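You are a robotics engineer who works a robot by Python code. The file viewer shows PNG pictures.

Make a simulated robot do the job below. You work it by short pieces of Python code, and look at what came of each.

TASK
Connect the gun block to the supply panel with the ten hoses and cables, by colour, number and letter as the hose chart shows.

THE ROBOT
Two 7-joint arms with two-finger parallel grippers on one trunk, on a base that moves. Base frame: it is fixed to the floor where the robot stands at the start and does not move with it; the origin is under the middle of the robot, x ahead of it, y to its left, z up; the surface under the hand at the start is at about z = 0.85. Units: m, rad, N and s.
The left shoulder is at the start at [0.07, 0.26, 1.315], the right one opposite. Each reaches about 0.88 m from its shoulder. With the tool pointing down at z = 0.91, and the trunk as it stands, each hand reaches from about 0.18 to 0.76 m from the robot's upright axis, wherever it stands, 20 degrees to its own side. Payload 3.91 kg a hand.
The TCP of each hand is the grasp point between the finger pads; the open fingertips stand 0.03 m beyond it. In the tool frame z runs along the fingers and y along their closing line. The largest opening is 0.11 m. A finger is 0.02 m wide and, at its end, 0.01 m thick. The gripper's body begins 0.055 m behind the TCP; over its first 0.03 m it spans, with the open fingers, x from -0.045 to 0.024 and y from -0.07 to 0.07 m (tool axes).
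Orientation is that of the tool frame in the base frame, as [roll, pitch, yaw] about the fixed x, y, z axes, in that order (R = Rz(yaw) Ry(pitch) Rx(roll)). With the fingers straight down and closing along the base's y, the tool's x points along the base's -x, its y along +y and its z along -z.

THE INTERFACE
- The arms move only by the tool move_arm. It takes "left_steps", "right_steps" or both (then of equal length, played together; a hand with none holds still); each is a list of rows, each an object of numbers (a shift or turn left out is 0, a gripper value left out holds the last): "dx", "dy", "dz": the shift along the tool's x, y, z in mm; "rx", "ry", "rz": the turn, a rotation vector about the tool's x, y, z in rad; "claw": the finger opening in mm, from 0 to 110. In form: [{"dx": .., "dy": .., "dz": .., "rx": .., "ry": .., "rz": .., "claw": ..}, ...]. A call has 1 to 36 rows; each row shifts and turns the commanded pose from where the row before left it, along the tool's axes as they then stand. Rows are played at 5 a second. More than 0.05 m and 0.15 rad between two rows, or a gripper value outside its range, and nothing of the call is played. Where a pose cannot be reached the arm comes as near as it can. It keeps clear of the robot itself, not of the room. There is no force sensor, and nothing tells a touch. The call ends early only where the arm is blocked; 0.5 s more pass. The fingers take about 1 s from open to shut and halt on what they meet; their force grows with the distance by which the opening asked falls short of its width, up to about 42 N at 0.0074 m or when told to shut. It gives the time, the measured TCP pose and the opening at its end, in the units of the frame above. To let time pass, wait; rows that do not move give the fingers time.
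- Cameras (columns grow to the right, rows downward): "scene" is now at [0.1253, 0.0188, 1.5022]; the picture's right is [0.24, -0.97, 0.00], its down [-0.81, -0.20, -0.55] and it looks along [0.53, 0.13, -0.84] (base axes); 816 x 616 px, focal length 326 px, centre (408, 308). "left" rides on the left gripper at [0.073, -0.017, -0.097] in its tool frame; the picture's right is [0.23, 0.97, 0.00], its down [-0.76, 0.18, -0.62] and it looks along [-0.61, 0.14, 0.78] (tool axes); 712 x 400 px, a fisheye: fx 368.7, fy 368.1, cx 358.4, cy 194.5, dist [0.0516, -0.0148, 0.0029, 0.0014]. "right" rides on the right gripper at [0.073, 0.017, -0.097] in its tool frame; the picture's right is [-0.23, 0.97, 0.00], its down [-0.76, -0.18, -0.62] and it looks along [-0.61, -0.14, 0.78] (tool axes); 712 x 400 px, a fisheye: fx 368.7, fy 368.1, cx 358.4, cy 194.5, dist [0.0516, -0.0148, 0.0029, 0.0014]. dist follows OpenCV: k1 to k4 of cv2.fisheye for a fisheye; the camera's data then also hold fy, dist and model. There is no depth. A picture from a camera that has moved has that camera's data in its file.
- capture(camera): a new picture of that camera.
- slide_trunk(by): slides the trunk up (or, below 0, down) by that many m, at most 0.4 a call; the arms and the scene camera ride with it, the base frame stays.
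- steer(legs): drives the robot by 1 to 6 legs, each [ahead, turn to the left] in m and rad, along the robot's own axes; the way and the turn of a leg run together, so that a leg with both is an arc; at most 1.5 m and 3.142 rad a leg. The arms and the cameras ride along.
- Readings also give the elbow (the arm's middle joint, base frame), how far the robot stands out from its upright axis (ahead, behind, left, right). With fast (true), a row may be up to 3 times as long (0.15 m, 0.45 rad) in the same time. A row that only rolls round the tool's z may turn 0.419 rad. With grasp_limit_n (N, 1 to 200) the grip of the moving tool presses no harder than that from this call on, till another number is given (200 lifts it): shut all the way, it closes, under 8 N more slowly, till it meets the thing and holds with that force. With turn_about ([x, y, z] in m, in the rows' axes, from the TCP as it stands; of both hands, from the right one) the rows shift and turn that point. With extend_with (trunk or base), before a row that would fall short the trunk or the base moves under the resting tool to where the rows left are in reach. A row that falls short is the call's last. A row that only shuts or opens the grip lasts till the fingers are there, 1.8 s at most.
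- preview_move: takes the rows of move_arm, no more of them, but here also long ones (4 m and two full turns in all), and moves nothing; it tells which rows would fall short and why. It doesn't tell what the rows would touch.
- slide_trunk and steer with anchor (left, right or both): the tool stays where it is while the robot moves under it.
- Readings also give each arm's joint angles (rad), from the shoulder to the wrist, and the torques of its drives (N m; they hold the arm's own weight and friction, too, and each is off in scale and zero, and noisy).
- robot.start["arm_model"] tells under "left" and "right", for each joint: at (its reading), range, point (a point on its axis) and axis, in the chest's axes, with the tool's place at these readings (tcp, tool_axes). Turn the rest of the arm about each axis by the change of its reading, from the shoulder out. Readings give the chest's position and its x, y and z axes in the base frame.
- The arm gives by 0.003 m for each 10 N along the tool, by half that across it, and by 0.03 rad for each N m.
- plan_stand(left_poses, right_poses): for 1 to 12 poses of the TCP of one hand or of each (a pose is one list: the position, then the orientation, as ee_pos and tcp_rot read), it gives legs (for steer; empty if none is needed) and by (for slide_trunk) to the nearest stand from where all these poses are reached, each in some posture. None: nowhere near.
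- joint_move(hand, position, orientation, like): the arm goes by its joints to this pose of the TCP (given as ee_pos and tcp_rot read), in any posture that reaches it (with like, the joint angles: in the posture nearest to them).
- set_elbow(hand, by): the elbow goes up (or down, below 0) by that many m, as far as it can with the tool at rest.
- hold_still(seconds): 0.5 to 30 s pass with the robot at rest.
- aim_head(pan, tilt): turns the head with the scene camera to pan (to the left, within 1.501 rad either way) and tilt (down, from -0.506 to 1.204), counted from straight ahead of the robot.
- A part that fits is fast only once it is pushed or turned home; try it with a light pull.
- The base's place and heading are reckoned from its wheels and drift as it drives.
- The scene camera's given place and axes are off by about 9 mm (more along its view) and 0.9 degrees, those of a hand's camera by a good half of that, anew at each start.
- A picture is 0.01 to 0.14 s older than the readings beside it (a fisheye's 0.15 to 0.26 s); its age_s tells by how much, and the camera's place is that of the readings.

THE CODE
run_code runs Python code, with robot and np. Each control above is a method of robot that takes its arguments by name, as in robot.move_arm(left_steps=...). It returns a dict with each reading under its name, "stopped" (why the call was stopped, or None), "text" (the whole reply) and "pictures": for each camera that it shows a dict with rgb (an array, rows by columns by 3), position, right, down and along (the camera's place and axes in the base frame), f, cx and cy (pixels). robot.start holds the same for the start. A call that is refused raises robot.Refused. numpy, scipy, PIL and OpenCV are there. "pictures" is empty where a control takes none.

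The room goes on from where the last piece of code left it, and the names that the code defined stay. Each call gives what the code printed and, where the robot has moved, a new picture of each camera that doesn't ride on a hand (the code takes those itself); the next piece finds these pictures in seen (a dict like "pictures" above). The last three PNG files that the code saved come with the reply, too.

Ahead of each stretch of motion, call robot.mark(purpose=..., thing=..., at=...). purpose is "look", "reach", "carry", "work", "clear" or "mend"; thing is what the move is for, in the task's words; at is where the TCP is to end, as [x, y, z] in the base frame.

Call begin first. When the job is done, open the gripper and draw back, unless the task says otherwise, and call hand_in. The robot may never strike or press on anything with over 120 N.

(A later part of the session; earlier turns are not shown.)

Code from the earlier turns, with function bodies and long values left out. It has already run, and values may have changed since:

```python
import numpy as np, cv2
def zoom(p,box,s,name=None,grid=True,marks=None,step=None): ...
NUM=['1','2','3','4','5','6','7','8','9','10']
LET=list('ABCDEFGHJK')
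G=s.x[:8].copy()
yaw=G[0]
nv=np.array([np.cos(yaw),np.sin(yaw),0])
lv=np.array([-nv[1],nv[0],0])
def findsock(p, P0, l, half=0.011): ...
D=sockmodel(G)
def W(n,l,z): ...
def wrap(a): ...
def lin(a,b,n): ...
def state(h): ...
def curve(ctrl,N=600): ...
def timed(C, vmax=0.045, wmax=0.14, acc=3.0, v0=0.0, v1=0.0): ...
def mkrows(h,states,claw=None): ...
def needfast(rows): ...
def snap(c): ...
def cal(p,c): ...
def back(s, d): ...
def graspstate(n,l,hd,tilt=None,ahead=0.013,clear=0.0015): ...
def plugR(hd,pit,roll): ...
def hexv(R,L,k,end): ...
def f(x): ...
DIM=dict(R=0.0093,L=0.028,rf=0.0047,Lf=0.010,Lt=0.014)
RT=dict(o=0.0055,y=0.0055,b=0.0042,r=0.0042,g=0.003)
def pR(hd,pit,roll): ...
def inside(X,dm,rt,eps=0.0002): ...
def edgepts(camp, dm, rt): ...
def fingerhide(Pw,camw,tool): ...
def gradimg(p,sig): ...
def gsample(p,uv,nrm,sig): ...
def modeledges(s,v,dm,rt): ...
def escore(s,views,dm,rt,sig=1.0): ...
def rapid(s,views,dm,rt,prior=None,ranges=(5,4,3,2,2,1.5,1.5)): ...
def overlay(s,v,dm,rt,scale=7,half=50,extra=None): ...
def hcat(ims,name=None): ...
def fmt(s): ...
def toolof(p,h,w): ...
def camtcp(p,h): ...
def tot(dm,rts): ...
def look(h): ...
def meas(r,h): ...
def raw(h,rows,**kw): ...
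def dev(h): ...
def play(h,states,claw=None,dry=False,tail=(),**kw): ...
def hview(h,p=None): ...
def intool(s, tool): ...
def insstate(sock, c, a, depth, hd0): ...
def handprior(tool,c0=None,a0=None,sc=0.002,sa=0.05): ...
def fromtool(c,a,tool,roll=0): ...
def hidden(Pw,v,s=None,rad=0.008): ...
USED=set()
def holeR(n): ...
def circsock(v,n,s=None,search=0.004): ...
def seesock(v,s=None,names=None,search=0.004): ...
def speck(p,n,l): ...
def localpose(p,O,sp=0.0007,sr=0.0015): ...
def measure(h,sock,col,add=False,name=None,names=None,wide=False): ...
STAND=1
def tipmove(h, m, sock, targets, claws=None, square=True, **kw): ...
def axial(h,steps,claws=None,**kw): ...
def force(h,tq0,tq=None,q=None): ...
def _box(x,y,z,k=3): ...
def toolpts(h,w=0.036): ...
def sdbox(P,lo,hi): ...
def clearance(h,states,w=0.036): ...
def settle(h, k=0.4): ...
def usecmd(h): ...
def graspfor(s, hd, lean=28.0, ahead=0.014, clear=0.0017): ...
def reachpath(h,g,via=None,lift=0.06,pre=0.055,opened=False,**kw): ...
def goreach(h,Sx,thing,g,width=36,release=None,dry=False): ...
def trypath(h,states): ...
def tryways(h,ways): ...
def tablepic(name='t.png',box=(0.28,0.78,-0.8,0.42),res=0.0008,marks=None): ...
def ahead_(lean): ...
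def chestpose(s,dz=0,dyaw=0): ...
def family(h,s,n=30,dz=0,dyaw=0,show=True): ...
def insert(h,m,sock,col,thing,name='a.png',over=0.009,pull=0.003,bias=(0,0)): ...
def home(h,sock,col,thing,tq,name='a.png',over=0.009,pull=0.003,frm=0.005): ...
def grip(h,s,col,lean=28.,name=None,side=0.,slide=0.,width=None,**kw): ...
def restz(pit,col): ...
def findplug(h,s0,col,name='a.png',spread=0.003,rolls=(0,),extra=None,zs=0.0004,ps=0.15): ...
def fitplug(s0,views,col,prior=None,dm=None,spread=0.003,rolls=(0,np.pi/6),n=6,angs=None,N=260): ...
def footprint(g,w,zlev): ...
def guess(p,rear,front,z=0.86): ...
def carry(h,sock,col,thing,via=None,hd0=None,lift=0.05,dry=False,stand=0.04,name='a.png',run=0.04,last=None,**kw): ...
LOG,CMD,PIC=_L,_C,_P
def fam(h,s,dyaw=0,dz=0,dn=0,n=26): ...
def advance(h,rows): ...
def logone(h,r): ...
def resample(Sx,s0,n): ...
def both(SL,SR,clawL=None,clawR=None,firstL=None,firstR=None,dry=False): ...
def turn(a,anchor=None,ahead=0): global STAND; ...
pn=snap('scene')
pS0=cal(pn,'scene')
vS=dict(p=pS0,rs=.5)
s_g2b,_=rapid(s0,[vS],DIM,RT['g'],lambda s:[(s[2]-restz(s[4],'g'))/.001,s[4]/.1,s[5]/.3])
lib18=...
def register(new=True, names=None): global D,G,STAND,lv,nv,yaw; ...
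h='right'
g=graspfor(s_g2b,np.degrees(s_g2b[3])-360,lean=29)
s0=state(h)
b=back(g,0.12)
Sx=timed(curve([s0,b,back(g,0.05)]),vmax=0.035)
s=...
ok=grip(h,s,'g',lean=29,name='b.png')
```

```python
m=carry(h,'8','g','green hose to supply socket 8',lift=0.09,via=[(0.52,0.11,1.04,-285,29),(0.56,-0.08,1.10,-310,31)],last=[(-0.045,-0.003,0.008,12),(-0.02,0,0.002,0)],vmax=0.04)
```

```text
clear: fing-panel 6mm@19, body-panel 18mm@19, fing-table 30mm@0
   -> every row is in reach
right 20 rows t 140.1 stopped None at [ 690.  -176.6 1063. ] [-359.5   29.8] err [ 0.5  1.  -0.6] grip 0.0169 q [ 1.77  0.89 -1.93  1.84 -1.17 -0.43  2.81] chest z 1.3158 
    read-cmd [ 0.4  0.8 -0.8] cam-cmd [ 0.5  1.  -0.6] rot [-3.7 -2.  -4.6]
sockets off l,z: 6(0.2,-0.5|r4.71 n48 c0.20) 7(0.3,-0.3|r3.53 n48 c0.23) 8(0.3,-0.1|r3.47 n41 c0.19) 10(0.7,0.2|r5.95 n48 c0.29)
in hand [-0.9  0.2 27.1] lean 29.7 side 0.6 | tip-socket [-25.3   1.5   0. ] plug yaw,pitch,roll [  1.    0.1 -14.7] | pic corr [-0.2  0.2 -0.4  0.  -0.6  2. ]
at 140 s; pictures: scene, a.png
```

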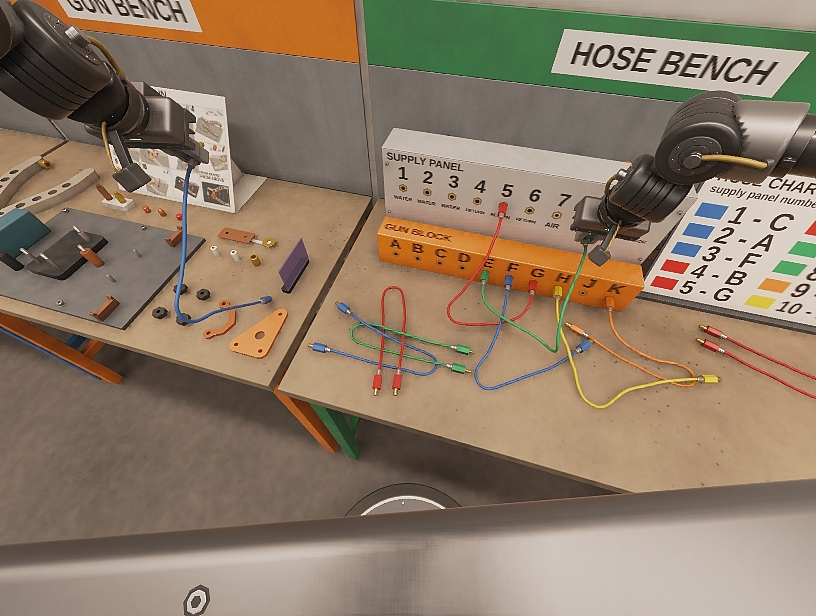

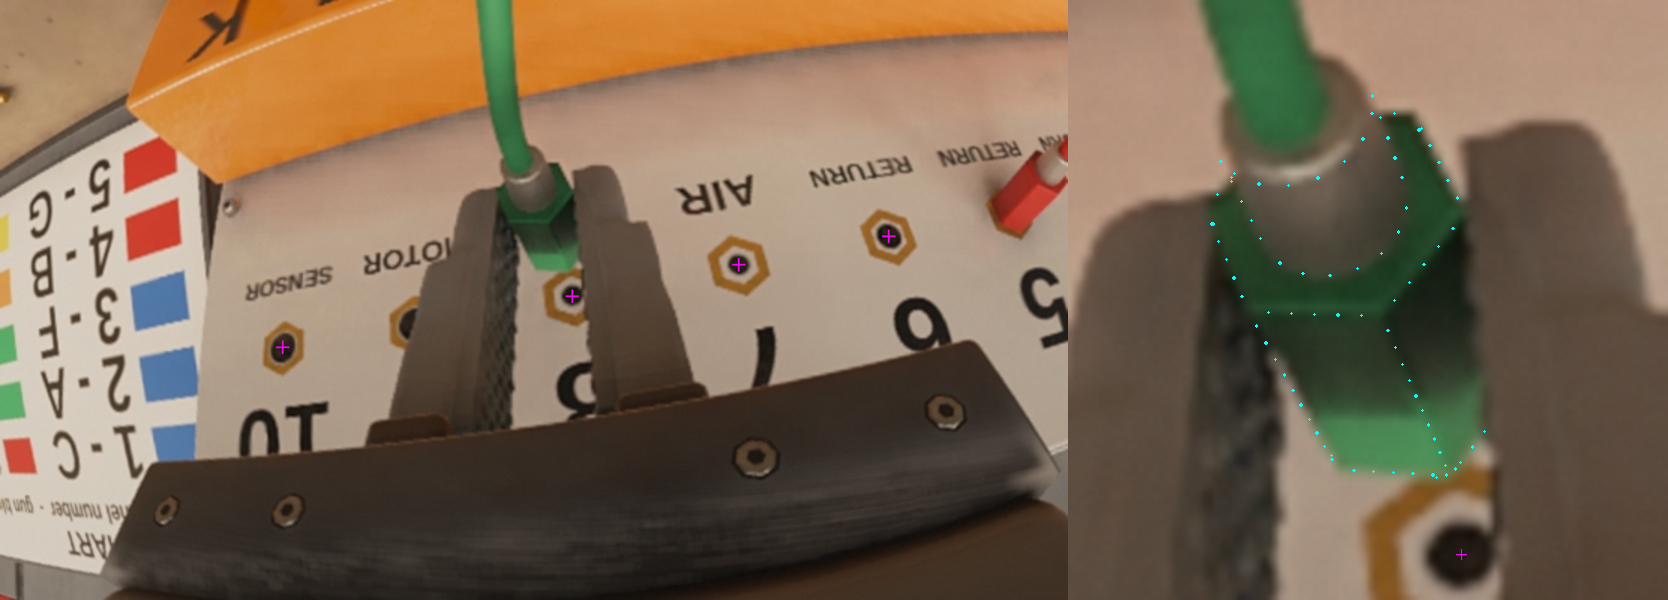

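```python
ok,m3=insert(h,m,'8','g','green hose plug',bias=(0.0003,0.0005))
```

```text
t 141.7 stopped None read-cmd [-1.3 -0.2 -0.4] cam-cmd [-1.1  1.  -0.9] rot [-2.1  1.5  2.2] tq [14.6, -1.05, 7.77, -2.7, 0.44, -1.47, 0.02]
sockets off l,z: 6(0.1,-0.2|r4.77 n48 c0.31) 7(0.5,-0.3|r3.55 n48 c0.32) 9(1.1,-0.3|r6.07 n32 c0.32) 10(1.1,-0.4|r6.00 n46 c0.40)
in hand [-0.7  0.2 26.9] lean 29.8 side 0.3 | tip-socket [ 3.  -0.2  0.1] plug yaw,pitch,roll [ -0.5  -0.3 -14. ] | pic corr [-0.7  0.4 -0.8 -0.2  0.3 -0.3]
  entered: force [ 2.3 -1.   2.5]
t 143.2 stopped None read-cmd [-8.4  0.5  0.3] cam-cmd [-8.6  1.5 -0.1] rot [-3.9 16.  -0.3] tq [17.09, -0.16, 8.91, -8.46, 1.69, -5.06, -0.04] grip 0.0169
sockets off l,z: 6(1.5,-0.3|r4.84 n48 c0.30) 7(1.5,-0.4|r3.58 n48 c0.35) 9(1.1,-0.6|r6.12 n48 c0.32) 10(0.8,-0.6|r6.08 n46 c0.39)
in hand [-0.6  0.1 26.6] lean 29.8 side 0.2 | tip-socket [13.9 -0.2  0.2] plug yaw,pitch,roll [ -0.4  -1.1 -18.1] | pic corr [-1.1  0.6  0.4 -0.4 -0.1 -1. ]
  pressed: force [22.4 -4.3 -0.1]
t 144.1 stopped None read-cmd [ 4.1  0.4 -0.5] cam-cmd [ 3.5 -0.5 -0.6] rot [  0.2 -12.9   3.8] tq [11.65, -2.1, 5.61, 3.41, -0.32, 1.81, -0.12] grip 0.0169
sockets off l,z: 6(-0.7,-0.5|r4.83 n48 c0.30) 7(-0.8,-0.4|r3.57 n48 c0.33) 9(-1.3,-0.3|r6.09 n48 c0.34) 10(-1.7,-0.2|r6.11 n47 c0.39)
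in hand [-0.6  0.2 26.4] lean 29.5 side 0.1 | tip-socket [13.6 -0.3  0.8] plug yaw,pitch,roll [ -0.8   0.9 -18.1] | pic corr [0.9 0.1 0.3 0.2 1.3 0.9]
  pulled: force [-15.    2.6   2.5]
HOLDS
at 144 s; pictures: scene, a.png
```

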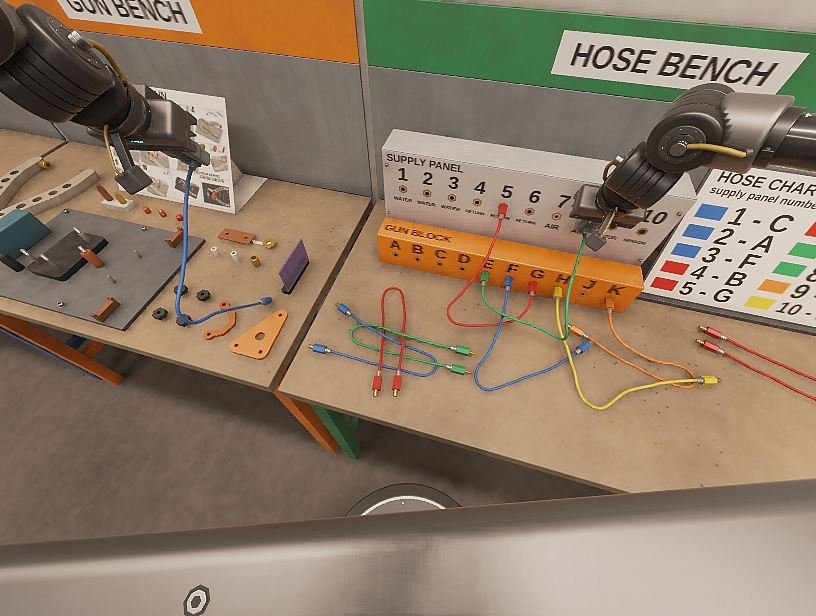

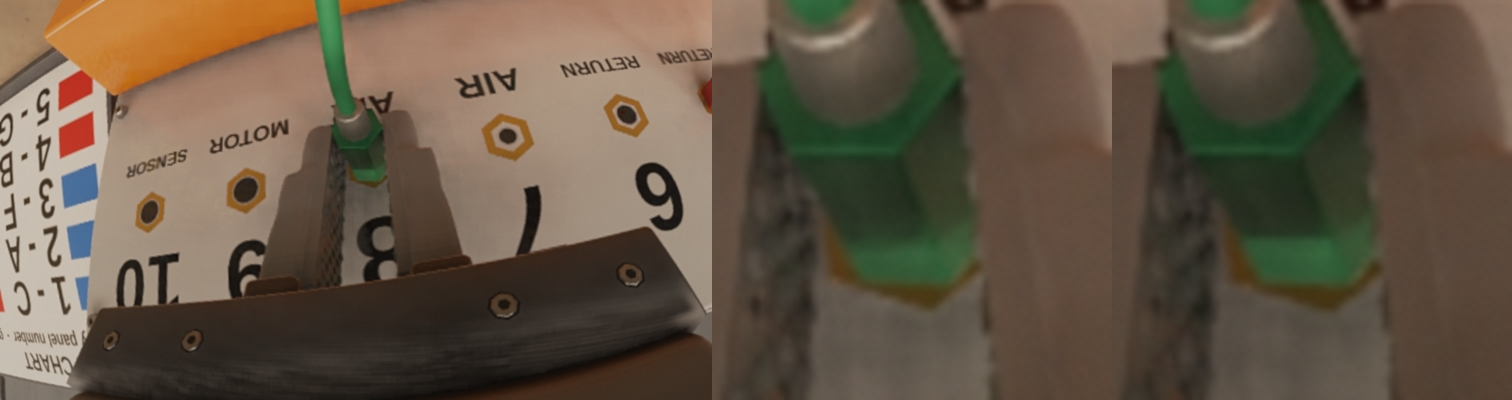

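```python
pS=tablepic('a.png',box=(0.28,0.72,-0.3,0.40),res=0.0005); vS=dict(p=pS,rs=.5)
s_g1a,_=rapid([.481,.012,.858,-np.pi/2,0,0],[vS],DIM,RT['g'],lambda s:[(s[2]-restz(s[4],'g'))/.001,s[4]/.1,s[5]/.3]); print(fmt(s_g1a))
g=graspfor(s_g1a,np.degrees(s_g1a[3]),lean=27); print(g)
usecmd(h); s0=state(h); a=back(s0,0.09); b=back(g,0.15); b[3]-=25; b[4]=15
Sx=timed(curve([s0,a,(0.52,-0.05,1.14,-250,15),b,back(g,0.06)]),wmax=0.17)
goreach(h,Sx,'',g,width=32,release=32,dry=True)
for top in [(0.46,0.17,1.36,-300,70),(0.46,0.15,1.38,-280,80),(0.46,0.17,1.36,-200,40)]: print(top,fam('right',top))
```

```text
[481.   12.1 858.2] [-87.2  -0.6  -0.7]
[  0.4803   0.0258   0.8827 -87.1912  26.3658]
clear: fing-table 2mm@32, fing-plug8 7mm@0, fing-panel 14mm@0
33 rows every row is in reach
(0.46, 0.17, 1.36, -300, 70) n4 marg 0.17 [ 2.7  0.2 -2.3  2.3 -0.2 -0.6  2.8]
(0.46, 0.15, 1.38, -280, 80) n18 marg 0.21 [ 1.5  0.5 -0.8  2.3 -1.  -0.4  2.1]
(0.46, 0.17, 1.36, -200, 40) n7 marg 0.50 [ 2.3  0.1 -2.   1.3 -0.8  1.4  0.8]
at 144 s; pictures: scene, a.png
```

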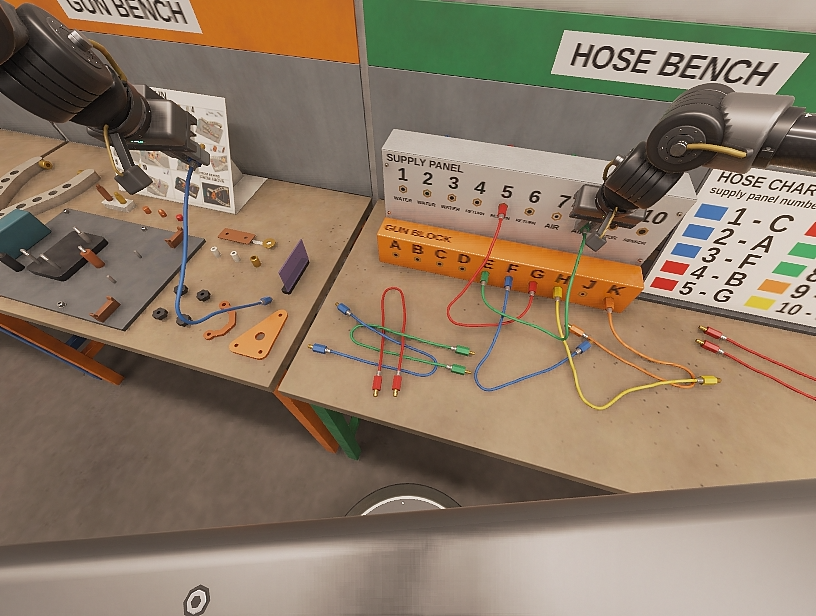

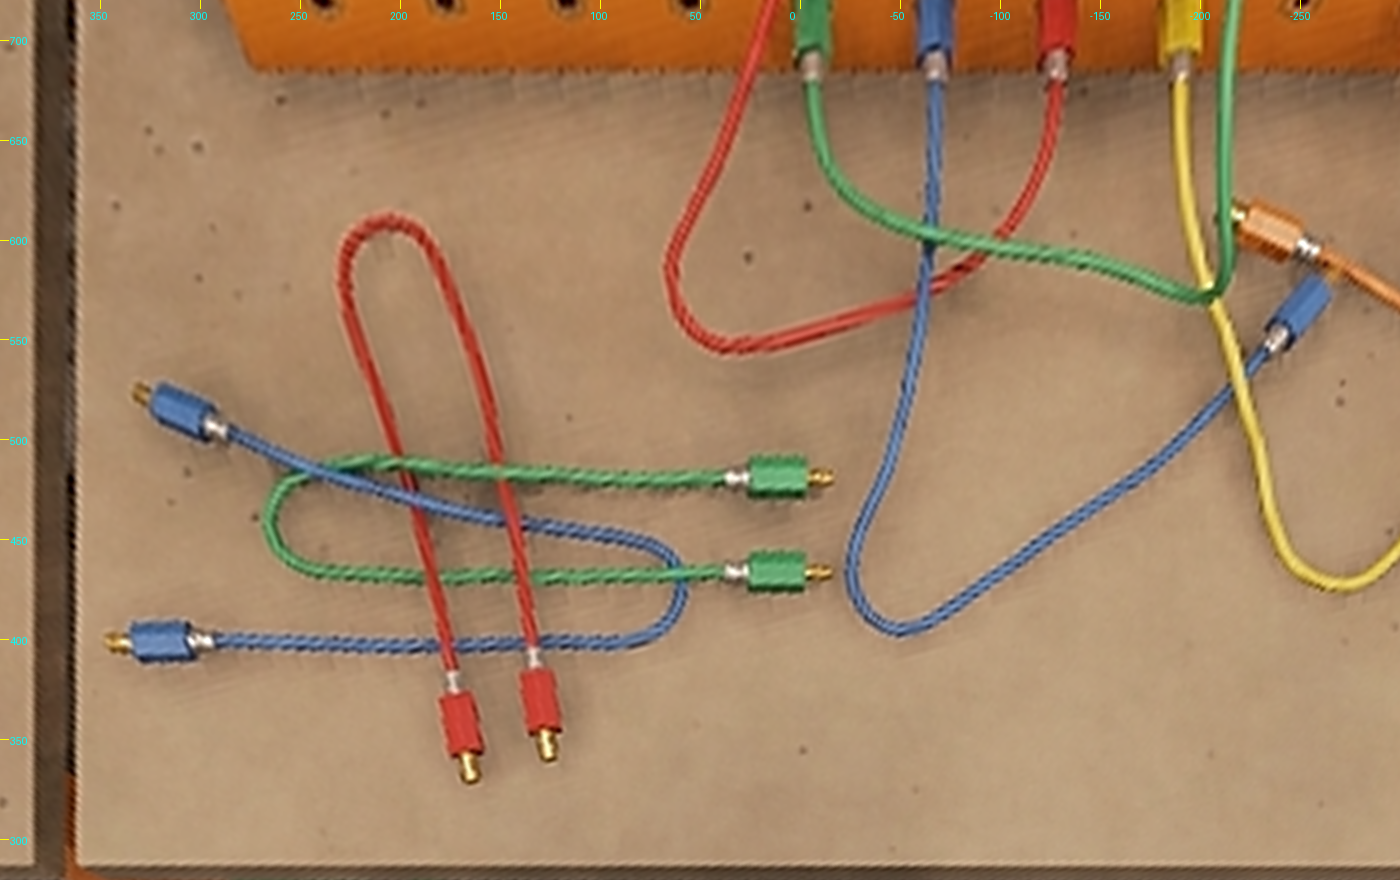

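```python
import os, glob, inspect
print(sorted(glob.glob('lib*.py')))
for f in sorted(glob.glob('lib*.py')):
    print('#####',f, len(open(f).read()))
p=snap('scene')
from PIL import Image
Image.fromarray(p['rgb']).save('scene_now.png')
print(state('left'),state('right'))
```

```text
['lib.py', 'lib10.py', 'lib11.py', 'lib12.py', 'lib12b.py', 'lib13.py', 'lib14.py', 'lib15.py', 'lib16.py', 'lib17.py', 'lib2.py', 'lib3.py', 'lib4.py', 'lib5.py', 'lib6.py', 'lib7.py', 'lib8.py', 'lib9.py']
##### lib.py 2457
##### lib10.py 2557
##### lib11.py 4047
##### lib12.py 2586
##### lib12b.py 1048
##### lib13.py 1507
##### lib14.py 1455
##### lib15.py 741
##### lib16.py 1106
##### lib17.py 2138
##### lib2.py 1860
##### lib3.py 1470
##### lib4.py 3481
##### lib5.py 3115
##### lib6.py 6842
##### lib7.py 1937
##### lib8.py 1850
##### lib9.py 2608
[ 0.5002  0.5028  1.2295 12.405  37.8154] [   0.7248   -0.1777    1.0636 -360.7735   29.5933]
at 144 s; pictures: scene_now.png
```

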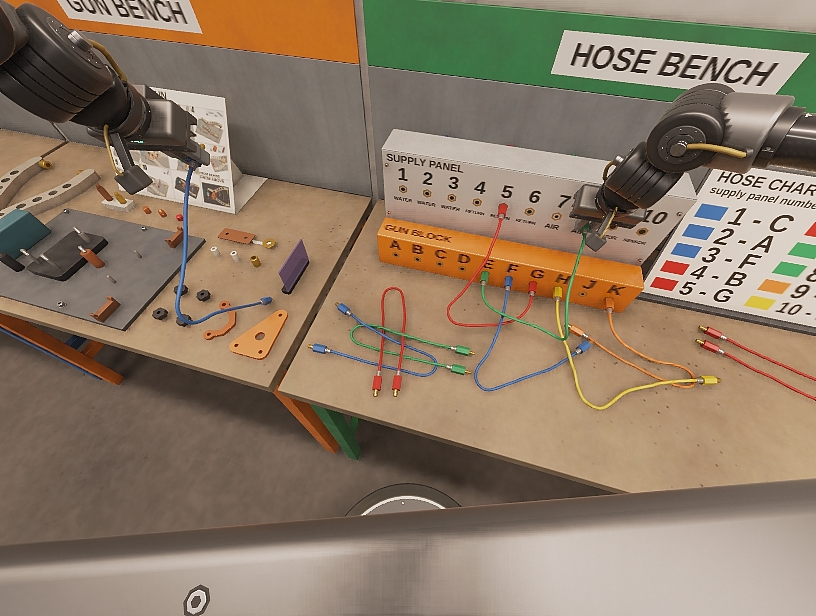

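```python
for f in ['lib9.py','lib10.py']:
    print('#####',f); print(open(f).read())
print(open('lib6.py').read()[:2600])
p=tablepic('t.png',box=(0.28,0.78,-0.7,0.45),res=0.0008)
```

```text
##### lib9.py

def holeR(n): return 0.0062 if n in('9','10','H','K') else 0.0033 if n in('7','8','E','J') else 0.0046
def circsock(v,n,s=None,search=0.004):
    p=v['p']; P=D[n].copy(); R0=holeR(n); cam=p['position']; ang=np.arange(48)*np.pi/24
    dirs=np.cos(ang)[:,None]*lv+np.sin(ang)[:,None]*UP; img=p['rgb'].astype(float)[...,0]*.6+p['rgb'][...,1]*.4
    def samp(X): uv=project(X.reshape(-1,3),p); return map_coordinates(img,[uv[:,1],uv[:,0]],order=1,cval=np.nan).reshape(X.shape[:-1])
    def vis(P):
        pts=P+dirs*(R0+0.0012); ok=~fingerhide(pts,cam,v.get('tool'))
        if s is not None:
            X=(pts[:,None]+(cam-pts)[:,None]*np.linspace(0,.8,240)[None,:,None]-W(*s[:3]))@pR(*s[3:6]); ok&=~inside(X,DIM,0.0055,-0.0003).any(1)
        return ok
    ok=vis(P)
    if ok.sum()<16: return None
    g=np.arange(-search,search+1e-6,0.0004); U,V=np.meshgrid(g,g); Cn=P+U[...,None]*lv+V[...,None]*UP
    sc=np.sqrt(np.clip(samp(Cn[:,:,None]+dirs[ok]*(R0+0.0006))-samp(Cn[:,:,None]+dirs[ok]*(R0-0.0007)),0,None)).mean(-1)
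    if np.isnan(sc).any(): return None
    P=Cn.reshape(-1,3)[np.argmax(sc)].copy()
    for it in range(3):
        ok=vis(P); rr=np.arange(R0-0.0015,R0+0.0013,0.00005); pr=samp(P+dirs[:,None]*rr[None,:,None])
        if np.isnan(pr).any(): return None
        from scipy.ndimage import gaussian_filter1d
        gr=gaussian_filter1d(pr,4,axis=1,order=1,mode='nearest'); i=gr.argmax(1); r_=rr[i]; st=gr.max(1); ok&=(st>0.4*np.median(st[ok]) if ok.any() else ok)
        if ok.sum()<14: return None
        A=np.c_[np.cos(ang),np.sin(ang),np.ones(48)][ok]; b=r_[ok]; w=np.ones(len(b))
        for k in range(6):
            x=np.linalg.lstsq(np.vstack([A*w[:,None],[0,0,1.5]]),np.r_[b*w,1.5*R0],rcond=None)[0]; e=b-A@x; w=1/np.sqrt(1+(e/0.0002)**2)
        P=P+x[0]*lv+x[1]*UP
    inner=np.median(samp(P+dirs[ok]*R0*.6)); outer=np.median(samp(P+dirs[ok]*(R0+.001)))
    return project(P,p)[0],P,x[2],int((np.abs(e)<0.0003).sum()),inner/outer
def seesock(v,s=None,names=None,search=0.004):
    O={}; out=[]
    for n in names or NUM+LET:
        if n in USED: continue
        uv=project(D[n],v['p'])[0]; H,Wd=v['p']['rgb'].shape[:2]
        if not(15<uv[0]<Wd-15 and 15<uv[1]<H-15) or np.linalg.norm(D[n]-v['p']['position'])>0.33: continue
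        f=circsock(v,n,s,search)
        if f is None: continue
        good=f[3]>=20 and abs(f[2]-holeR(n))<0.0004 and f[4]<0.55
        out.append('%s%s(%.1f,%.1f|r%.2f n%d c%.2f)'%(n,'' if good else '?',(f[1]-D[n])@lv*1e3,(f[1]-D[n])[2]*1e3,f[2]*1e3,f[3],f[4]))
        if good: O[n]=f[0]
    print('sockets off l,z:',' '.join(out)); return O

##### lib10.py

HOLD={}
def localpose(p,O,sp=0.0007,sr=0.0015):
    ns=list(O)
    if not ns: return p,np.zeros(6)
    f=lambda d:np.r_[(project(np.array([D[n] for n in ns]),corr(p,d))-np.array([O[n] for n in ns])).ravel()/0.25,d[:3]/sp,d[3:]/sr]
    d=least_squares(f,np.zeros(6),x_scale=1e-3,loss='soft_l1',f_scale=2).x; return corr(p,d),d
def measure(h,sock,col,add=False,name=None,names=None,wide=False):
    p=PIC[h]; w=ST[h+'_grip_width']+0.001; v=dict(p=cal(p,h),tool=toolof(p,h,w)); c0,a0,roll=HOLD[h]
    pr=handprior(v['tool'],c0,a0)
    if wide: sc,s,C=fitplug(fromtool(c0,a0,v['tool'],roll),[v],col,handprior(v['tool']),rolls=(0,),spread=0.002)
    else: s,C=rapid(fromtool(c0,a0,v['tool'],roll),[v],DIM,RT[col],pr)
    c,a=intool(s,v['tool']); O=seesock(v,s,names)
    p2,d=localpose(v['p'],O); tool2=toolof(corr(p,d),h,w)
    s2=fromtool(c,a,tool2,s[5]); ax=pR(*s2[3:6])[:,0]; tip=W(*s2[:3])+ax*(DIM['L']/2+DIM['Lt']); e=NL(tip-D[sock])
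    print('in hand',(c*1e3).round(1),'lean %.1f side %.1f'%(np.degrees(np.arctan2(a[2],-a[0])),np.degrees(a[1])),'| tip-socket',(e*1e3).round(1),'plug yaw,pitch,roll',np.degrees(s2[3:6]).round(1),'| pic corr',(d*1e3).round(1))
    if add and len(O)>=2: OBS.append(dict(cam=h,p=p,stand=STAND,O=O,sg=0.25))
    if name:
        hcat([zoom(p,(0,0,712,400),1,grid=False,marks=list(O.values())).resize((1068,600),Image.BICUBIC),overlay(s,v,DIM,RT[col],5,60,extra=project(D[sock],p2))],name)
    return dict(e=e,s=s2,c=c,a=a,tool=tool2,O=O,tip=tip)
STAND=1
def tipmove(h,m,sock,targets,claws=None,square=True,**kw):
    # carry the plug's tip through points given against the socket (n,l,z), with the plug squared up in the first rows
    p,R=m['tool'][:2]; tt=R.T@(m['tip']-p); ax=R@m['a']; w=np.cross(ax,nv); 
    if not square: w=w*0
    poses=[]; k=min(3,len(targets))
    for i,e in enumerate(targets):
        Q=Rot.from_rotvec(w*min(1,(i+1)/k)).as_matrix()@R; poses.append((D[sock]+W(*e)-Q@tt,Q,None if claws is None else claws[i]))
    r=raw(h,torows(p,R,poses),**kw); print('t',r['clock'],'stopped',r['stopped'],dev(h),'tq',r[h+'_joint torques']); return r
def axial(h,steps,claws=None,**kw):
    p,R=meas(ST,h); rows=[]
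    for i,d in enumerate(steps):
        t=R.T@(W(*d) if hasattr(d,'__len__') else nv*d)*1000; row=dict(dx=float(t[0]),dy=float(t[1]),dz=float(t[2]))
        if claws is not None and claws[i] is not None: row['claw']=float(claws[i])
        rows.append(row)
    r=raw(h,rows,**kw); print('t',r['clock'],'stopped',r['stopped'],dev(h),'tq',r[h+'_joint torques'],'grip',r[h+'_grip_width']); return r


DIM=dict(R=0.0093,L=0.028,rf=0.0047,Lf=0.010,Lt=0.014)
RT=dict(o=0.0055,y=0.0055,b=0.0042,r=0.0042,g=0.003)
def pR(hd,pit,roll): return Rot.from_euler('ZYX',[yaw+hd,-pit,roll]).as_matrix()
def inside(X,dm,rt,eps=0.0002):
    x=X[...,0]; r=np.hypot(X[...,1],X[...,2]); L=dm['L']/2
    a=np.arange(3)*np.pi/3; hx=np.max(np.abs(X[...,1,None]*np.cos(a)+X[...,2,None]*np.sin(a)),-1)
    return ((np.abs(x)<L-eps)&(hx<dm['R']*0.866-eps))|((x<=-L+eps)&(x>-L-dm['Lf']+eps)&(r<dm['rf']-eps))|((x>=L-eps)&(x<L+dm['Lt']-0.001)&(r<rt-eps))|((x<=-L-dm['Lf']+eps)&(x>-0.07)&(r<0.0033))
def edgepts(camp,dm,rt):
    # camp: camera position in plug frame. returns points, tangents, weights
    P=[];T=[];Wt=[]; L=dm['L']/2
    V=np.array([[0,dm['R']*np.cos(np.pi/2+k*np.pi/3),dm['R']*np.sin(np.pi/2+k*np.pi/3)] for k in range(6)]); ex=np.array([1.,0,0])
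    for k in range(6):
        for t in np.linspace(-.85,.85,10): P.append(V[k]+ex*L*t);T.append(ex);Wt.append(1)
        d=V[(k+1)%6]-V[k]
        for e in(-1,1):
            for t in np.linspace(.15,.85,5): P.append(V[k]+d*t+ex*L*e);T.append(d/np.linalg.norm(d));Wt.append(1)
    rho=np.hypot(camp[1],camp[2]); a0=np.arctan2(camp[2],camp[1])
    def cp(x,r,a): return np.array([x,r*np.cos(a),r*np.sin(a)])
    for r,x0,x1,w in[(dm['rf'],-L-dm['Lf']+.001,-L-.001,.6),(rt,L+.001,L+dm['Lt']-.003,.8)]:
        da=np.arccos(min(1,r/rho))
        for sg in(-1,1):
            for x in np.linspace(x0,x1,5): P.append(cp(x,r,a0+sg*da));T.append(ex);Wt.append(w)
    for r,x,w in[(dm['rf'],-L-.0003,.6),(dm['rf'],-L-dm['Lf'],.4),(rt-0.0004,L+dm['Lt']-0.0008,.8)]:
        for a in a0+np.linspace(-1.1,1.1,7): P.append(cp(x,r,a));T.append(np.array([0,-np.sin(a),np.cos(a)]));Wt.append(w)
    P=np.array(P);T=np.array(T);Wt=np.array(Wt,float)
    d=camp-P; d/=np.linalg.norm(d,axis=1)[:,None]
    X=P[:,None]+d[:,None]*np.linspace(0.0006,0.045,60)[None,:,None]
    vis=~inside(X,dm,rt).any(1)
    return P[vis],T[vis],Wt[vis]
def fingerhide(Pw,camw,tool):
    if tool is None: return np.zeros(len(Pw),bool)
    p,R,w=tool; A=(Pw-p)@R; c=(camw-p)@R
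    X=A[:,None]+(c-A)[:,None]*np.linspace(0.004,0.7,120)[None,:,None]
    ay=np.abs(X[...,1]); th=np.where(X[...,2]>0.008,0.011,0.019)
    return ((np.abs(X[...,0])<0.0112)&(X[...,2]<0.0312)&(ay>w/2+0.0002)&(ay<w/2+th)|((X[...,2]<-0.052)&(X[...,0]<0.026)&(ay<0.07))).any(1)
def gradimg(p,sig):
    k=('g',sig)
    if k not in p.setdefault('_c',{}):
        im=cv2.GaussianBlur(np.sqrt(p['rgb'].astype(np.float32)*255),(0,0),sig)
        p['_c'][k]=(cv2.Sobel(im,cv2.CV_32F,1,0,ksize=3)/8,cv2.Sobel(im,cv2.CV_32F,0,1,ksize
at 144 s; pictures: t.png
```

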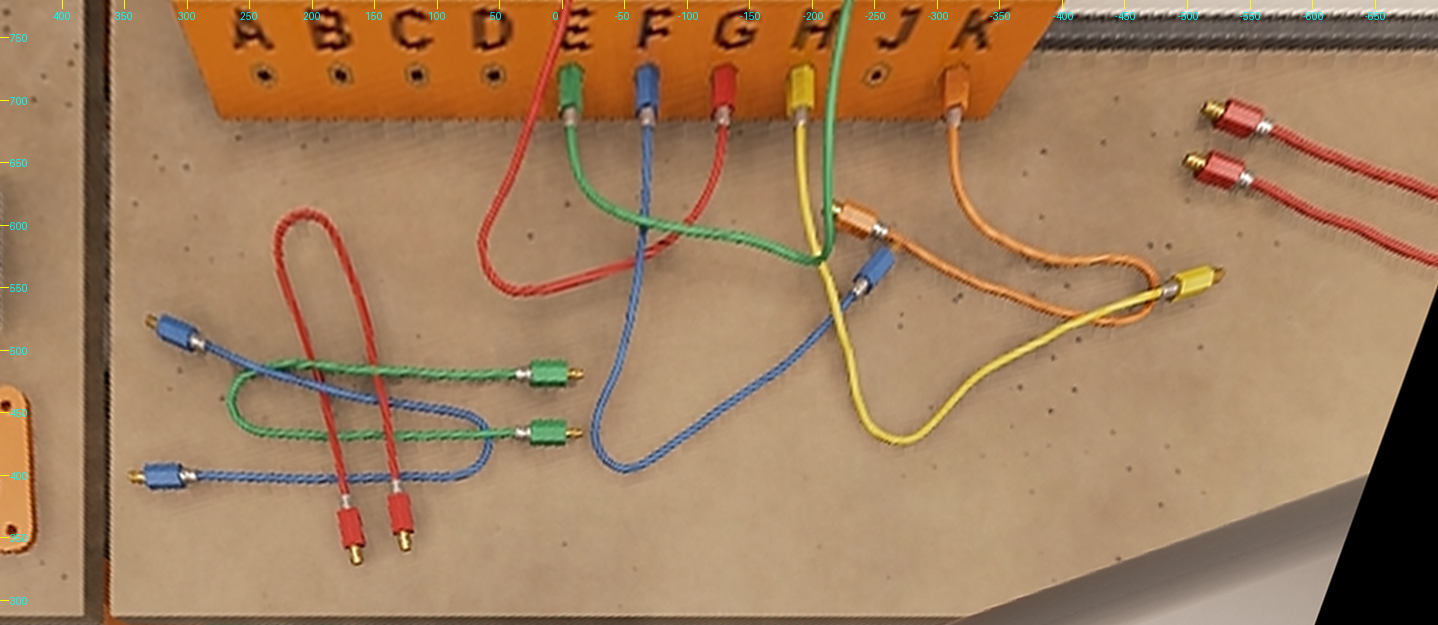

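```python
p=tablepic('t.png',box=(0.32,0.64,-0.08,0.36),res=0.0003)
h='right'
print(np.round(Sx,3))
print(goreach(h,Sx,'green hose plug',g,width=32,release=32,dry=True))
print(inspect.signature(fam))
```

```text
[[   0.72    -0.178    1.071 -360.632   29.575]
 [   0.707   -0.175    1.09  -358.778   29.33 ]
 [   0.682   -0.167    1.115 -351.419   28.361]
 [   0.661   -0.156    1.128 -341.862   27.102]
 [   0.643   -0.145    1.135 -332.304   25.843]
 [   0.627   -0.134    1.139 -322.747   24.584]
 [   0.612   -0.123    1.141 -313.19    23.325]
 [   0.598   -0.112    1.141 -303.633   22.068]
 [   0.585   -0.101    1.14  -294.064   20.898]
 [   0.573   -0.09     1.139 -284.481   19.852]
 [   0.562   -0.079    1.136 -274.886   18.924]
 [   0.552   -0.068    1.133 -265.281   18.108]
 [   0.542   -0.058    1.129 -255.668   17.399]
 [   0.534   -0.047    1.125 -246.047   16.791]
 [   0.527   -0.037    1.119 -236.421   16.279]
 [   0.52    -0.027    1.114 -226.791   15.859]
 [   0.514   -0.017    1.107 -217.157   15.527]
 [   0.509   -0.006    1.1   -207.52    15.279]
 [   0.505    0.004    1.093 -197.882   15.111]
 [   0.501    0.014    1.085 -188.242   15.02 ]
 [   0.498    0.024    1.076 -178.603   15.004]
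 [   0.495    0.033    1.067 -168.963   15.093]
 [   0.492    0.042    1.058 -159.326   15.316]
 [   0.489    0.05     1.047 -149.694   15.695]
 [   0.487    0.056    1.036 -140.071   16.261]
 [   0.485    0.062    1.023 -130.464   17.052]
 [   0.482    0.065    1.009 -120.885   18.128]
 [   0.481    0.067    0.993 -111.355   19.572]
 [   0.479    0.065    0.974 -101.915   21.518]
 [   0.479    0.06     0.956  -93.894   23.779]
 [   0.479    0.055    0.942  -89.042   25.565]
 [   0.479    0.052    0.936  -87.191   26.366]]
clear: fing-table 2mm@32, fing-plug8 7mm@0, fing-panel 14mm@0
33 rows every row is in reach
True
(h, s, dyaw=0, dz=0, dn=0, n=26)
at 144 s; pictures: scene, t.png
```

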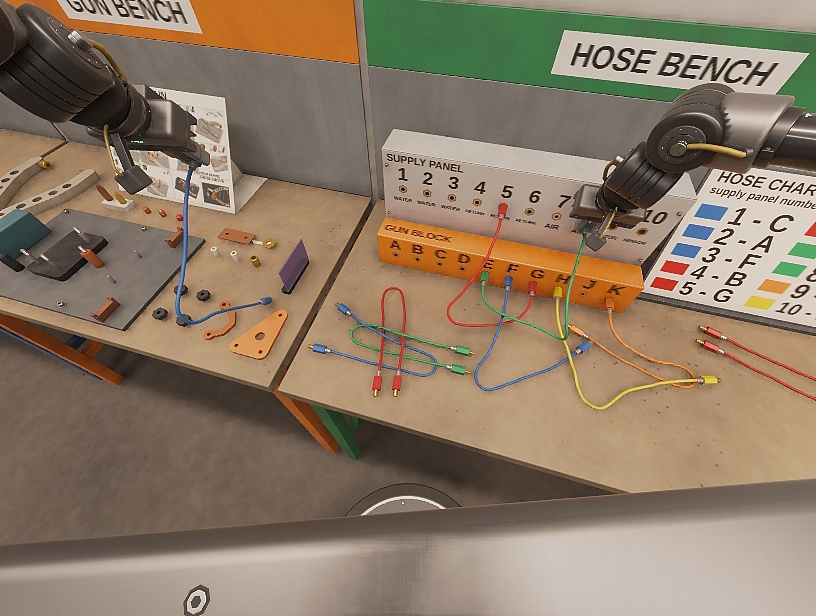

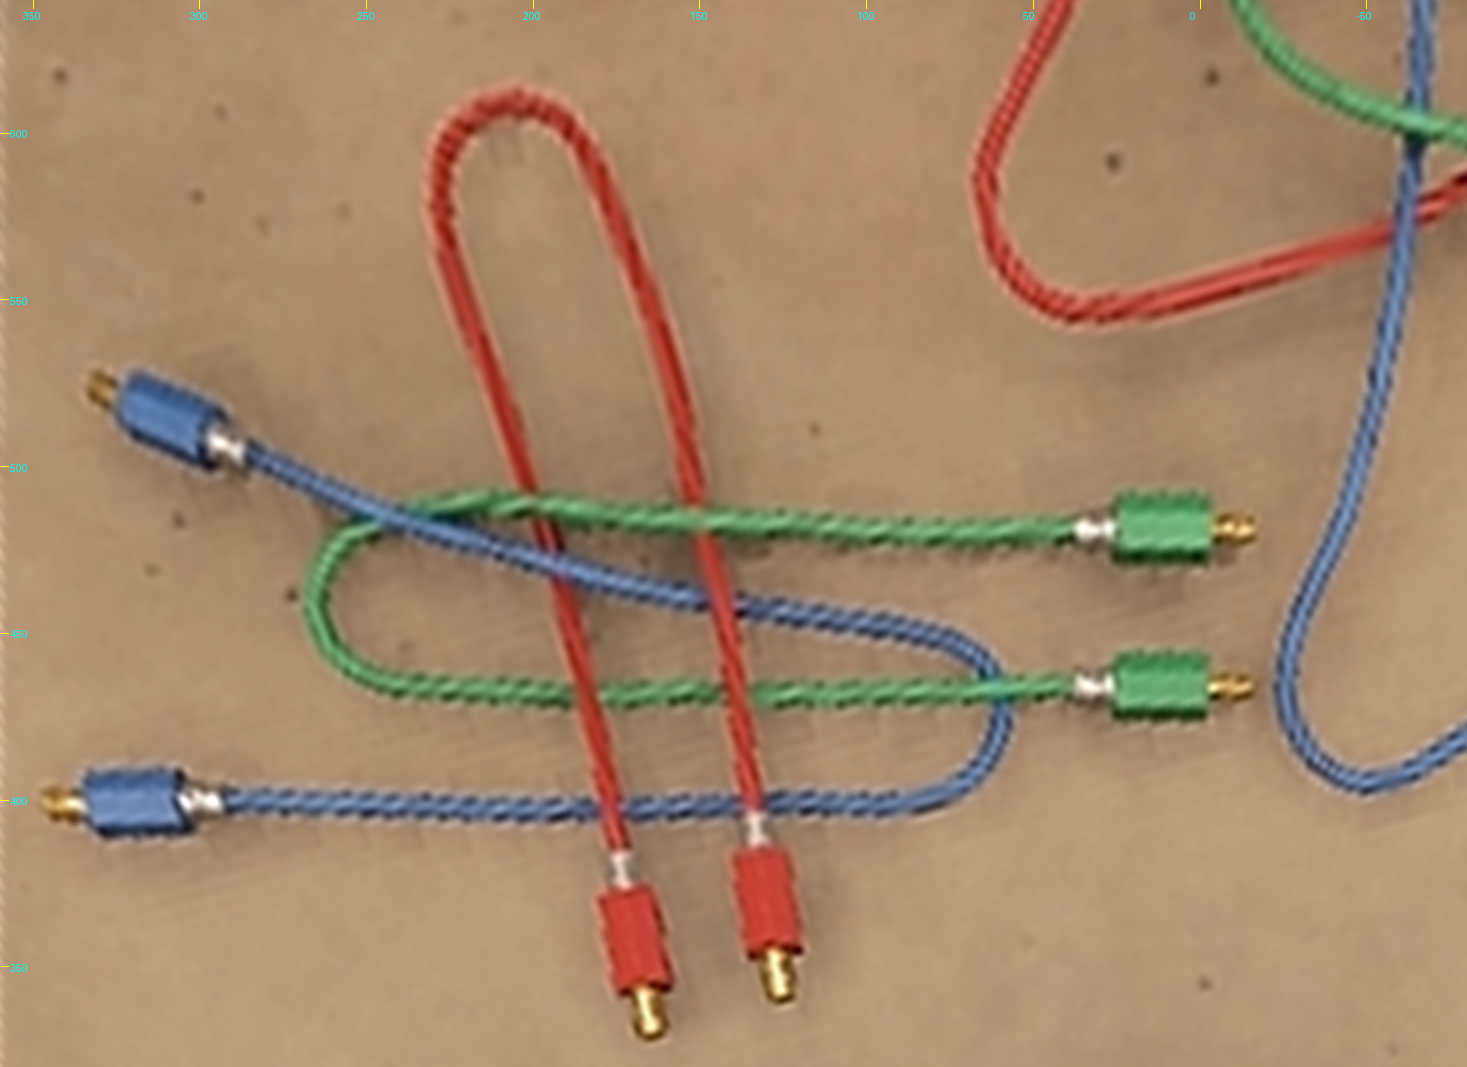

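```python
h='right'
goreach(h,Sx,'green hose plug (for socket J)',g,width=32,release=32)
s=findplug(h,s_g1a,'g',rolls=(0,0.5))
```

```text
clear: fing-table 2mm@32, fing-plug8 7mm@0, fing-panel 14mm@0
33 rows t 151.6 stopped None read-cmd [1.1 0.3 0.4] cam-cmd [-0.2  0.9  0.8] rot [0.3 6.7 1.7] q [ 1.67 -0.18 -2.34  1.47 -1.23  0.32 -1.27] chest z 1.3186
plug [479.7  13.6 859.6] [-87.7  -4.6  57.2] score 4.0 moved [-1.3  1.5  1.4] dz 0.5
at 152 s; pictures: scene, a.png
```

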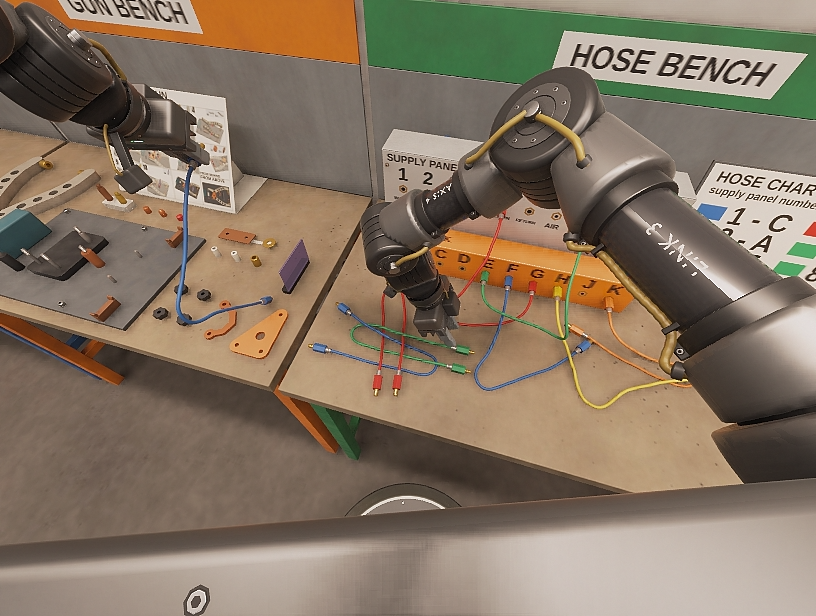

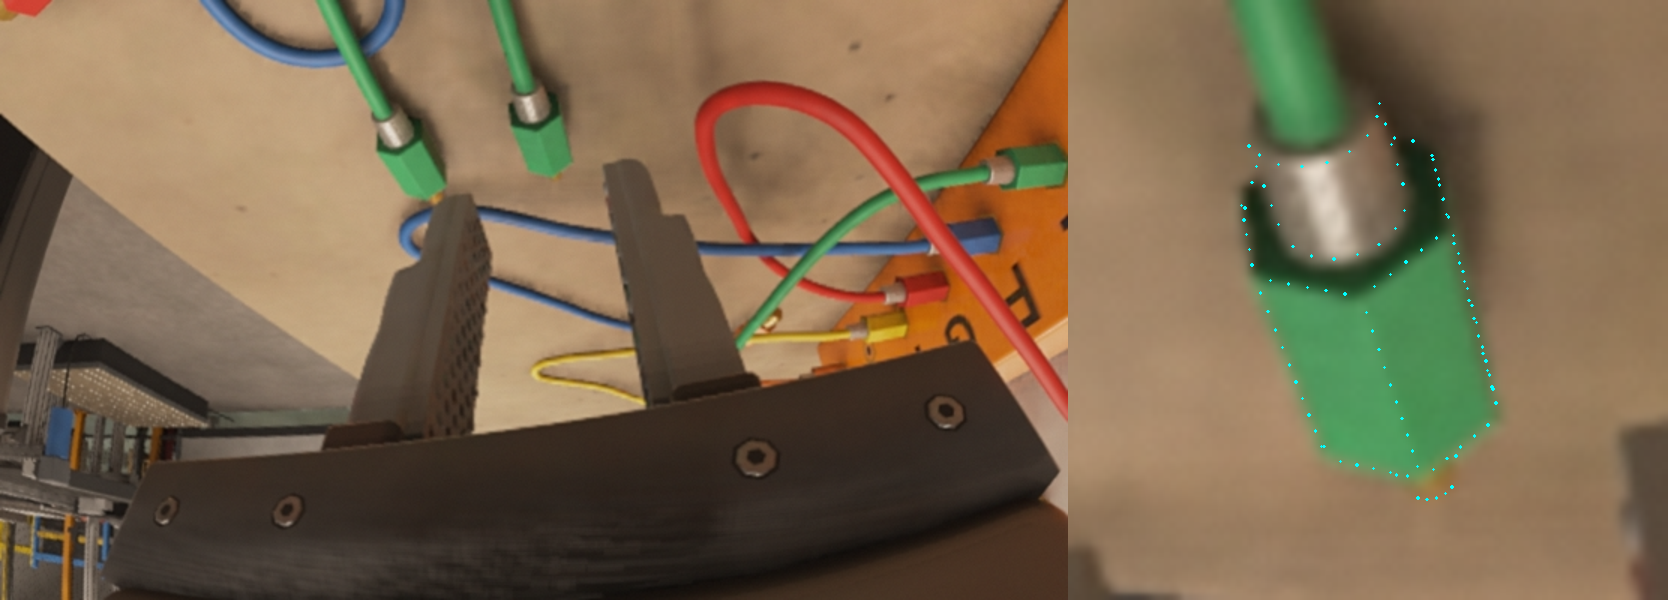

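```python
s[5]=wrap(s[5]*6)/6
ok=grip(h,s,'g',lean=29,name='a.png',direct=True); print(ok)
```

```text
right 9 rows t 154.3 stopped None at [479.6  23.7 883.2] [-87.7  24.8] err [ 0.4 -2.5 -0.3] grip 0.0174 q [ 1.56 -0.11 -2.36  1.46 -1.2   0.2  -1.29] chest z 1.3158 
    read-cmd [0.6 0.1 0. ] cam-cmd [-0.1 -1.5  0.1] rot [ 1.9 -0.9  1. ]
in hand [-2.  -0.2 27.5] lean 30.0 roll -1.8 planned [-1.7  0.  27. ] score 3.4
True
at 154 s; pictures: scene, a.png
```

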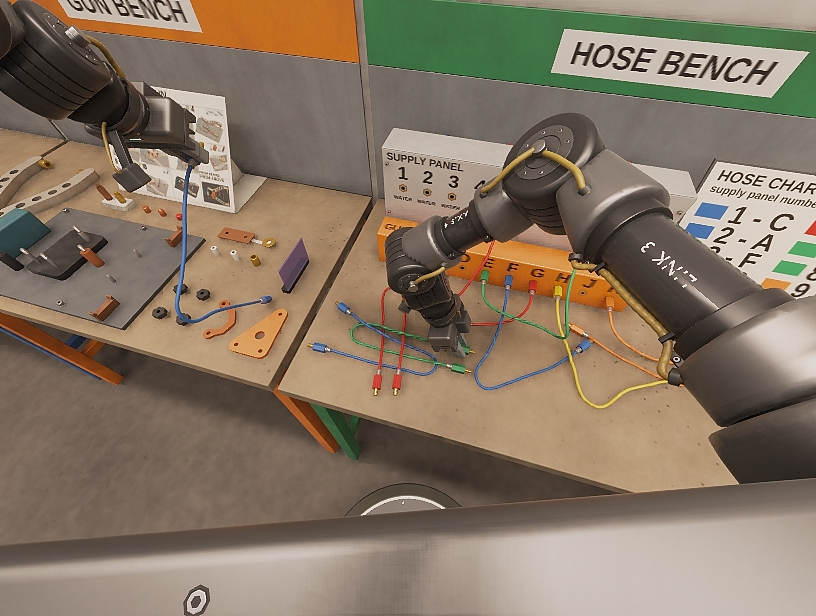

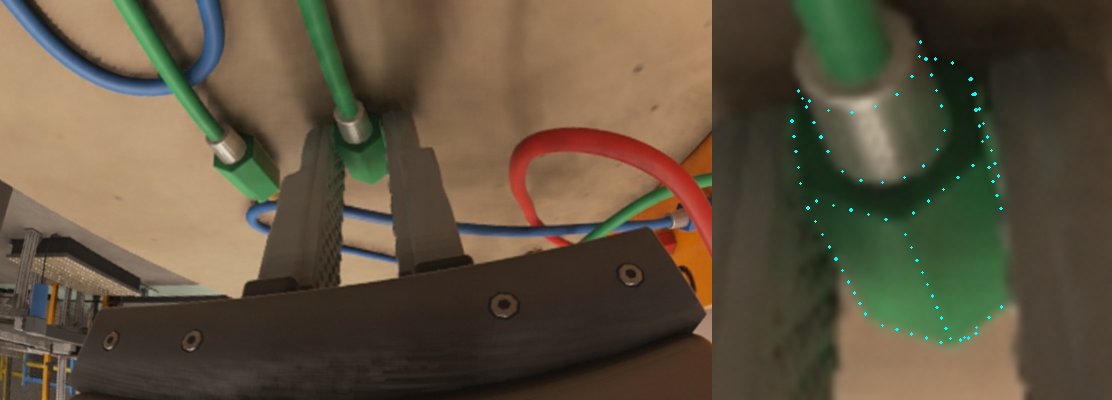

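```python
usecmd(h); s0=state(h)
u=s0.copy(); u[2]+=0.06; u[1]+=0.005
t1=np.array([0.475,0.19,1.17,-140,33.])
Sx=timed(curve([s0,u,np.array([0.48,0.12,1.06,-105,28.]),t1]),vmax=0.03,wmax=0.12)
print(len(Sx)); clearance(h,Sx,0.017)
ok=trypath(h,list(Sx)+lin(t1,np.array([0.46,0.21,1.36,-200,40.]),10))
if ok:
    robot.mark(purpose='carry',thing='green hose, lifting it out of the heap',at=W(*t1[:3]).tolist()); usecmd(h)
    play(h,Sx); settle(h)
    p=snap('scene'); hcat([zoom(p,(260,150,560,450),3,grid=False),zoom(PIC[h],(0,0,712,400),1,grid=False)],'a.png')
```

```text
15
clear: fing-table 7mm@0, cam-table 76mm@0, body-table 79mm@0
   -> (row 11: joint 2, 5 at its end (1 is at the shoulder); short by 0.028 m and 0.122 rad; another posture of the arm reaches the last pose; with extend_with the robot looks for a place from which the row n rows 5
at 154 s; pictures: scene
```

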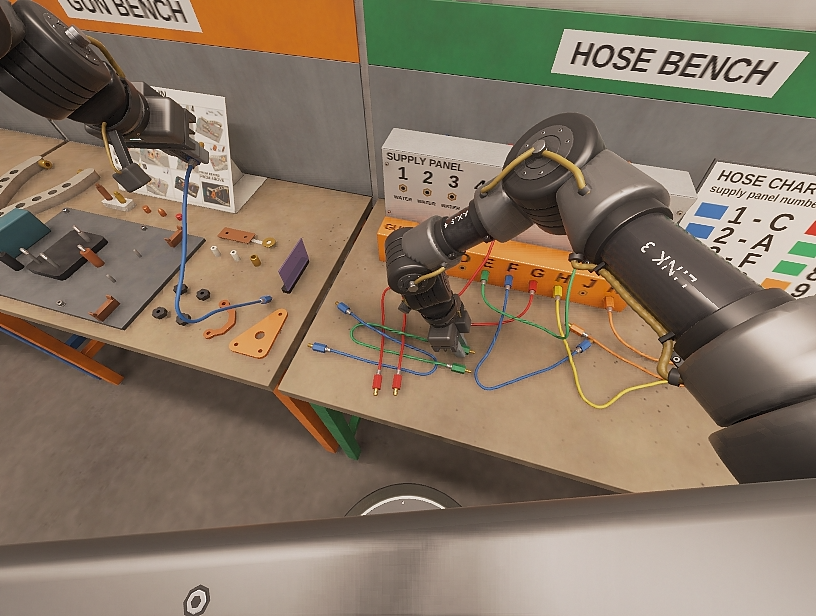

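```python
for t1,t2 in [((0.475,0.19,1.17,-170,25),(0.46,0.21,1.36,-200,40)),((0.475,0.17,1.17,-160,25),(0.46,0.17,1.36,-200,40)),((0.475,0.19,1.17,-185,28),(0.46,0.21,1.36,-220,45)),((0.475,0.19,1.17,-160,15),(0.46,0.21,1.36,-220,40)),((0.475,0.20,1.17,-190,30),(0.46,0.22,1.36,-240,45))]:
    t1=np.array(t1,float)
    Sx=timed(curve([s0,u,np.array([0.48,0.10,1.04,(t1[3]-87)/2,(t1[4]+22)/2]),t1]),vmax=0.03,wmax=0.14)
    print(t1,t2,len(Sx)); trypath(h,list(Sx)+lin(t1,np.array(t2,float),10))
```

```text
[   0.475    0.19     1.17  -170.      25.   ] (0.46, 0.21, 1.36, -200, 40) 15
   -> every row is in reach
[   0.475    0.17     1.17  -160.      25.   ] (0.46, 0.17, 1.36, -200, 40) 14
   -> every row is in reach
[   0.475    0.19     1.17  -185.      28.   ] (0.46, 0.21, 1.36, -220, 45) 17
   -> every row is in reach
[   0.475    0.19     1.17  -160.      15.   ] (0.46, 0.21, 1.36, -220, 40) 15
   -> every row is in reach
[   0.475    0.2      1.17  -190.      30.   ] (0.46, 0.22, 1.36, -240, 45) 17
   -> every row is in reach
at 154 s; pictures: scene
```

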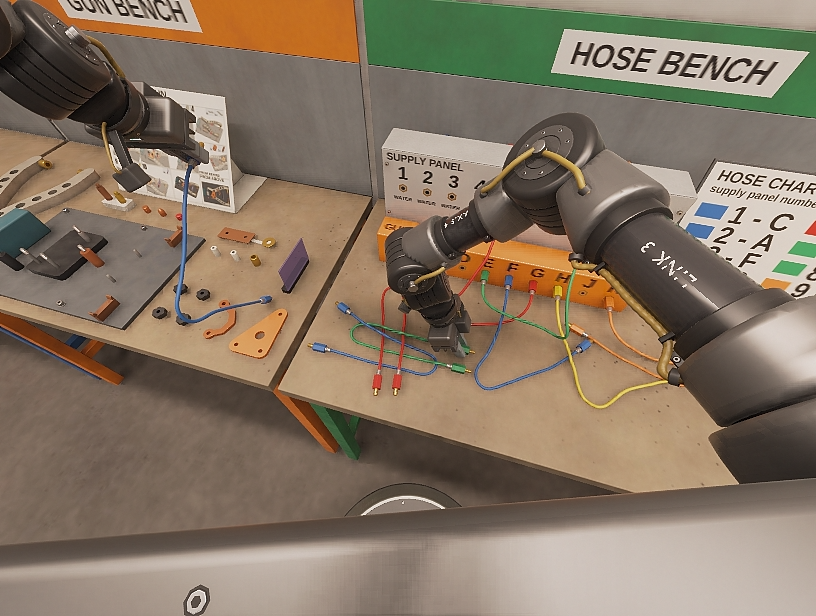

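```python
t1=np.array((0.475,0.19,1.17,-170,28.))
Sx=timed(curve([s0,u,np.array([0.48,0.10,1.04,(t1[3]-87)/2,24]),t1]),vmax=0.03,wmax=0.14)
robot.mark(purpose='carry',thing='green hose, lifting it out of the heap',at=W(*t1[:3]).tolist()); usecmd(h)
play(h,Sx); settle(h)
p=snap('scene'); hcat([zoom(p,(260,150,560,450),3,grid=False),zoom(PIC[h],(0,0,712,400),1,grid=False)],'a.png')
```

```text
right 15 rows t 157.8 stopped None at [ 473.6  190.5 1169.4] [-169.8   28.1] err [-1.4  0.5 -0.6] grip 0.0174 q [ 2.01 -0.23 -2.23  1.05 -1.19  1.22 -0.17] chest z 1.317 
    read-cmd [-2.1  0.6 -0.8] cam-cmd [-1.4  0.5 -0.6] rot [ 1.5 -2.4 -5.5]
at 158 s; pictures: scene, a.png
```

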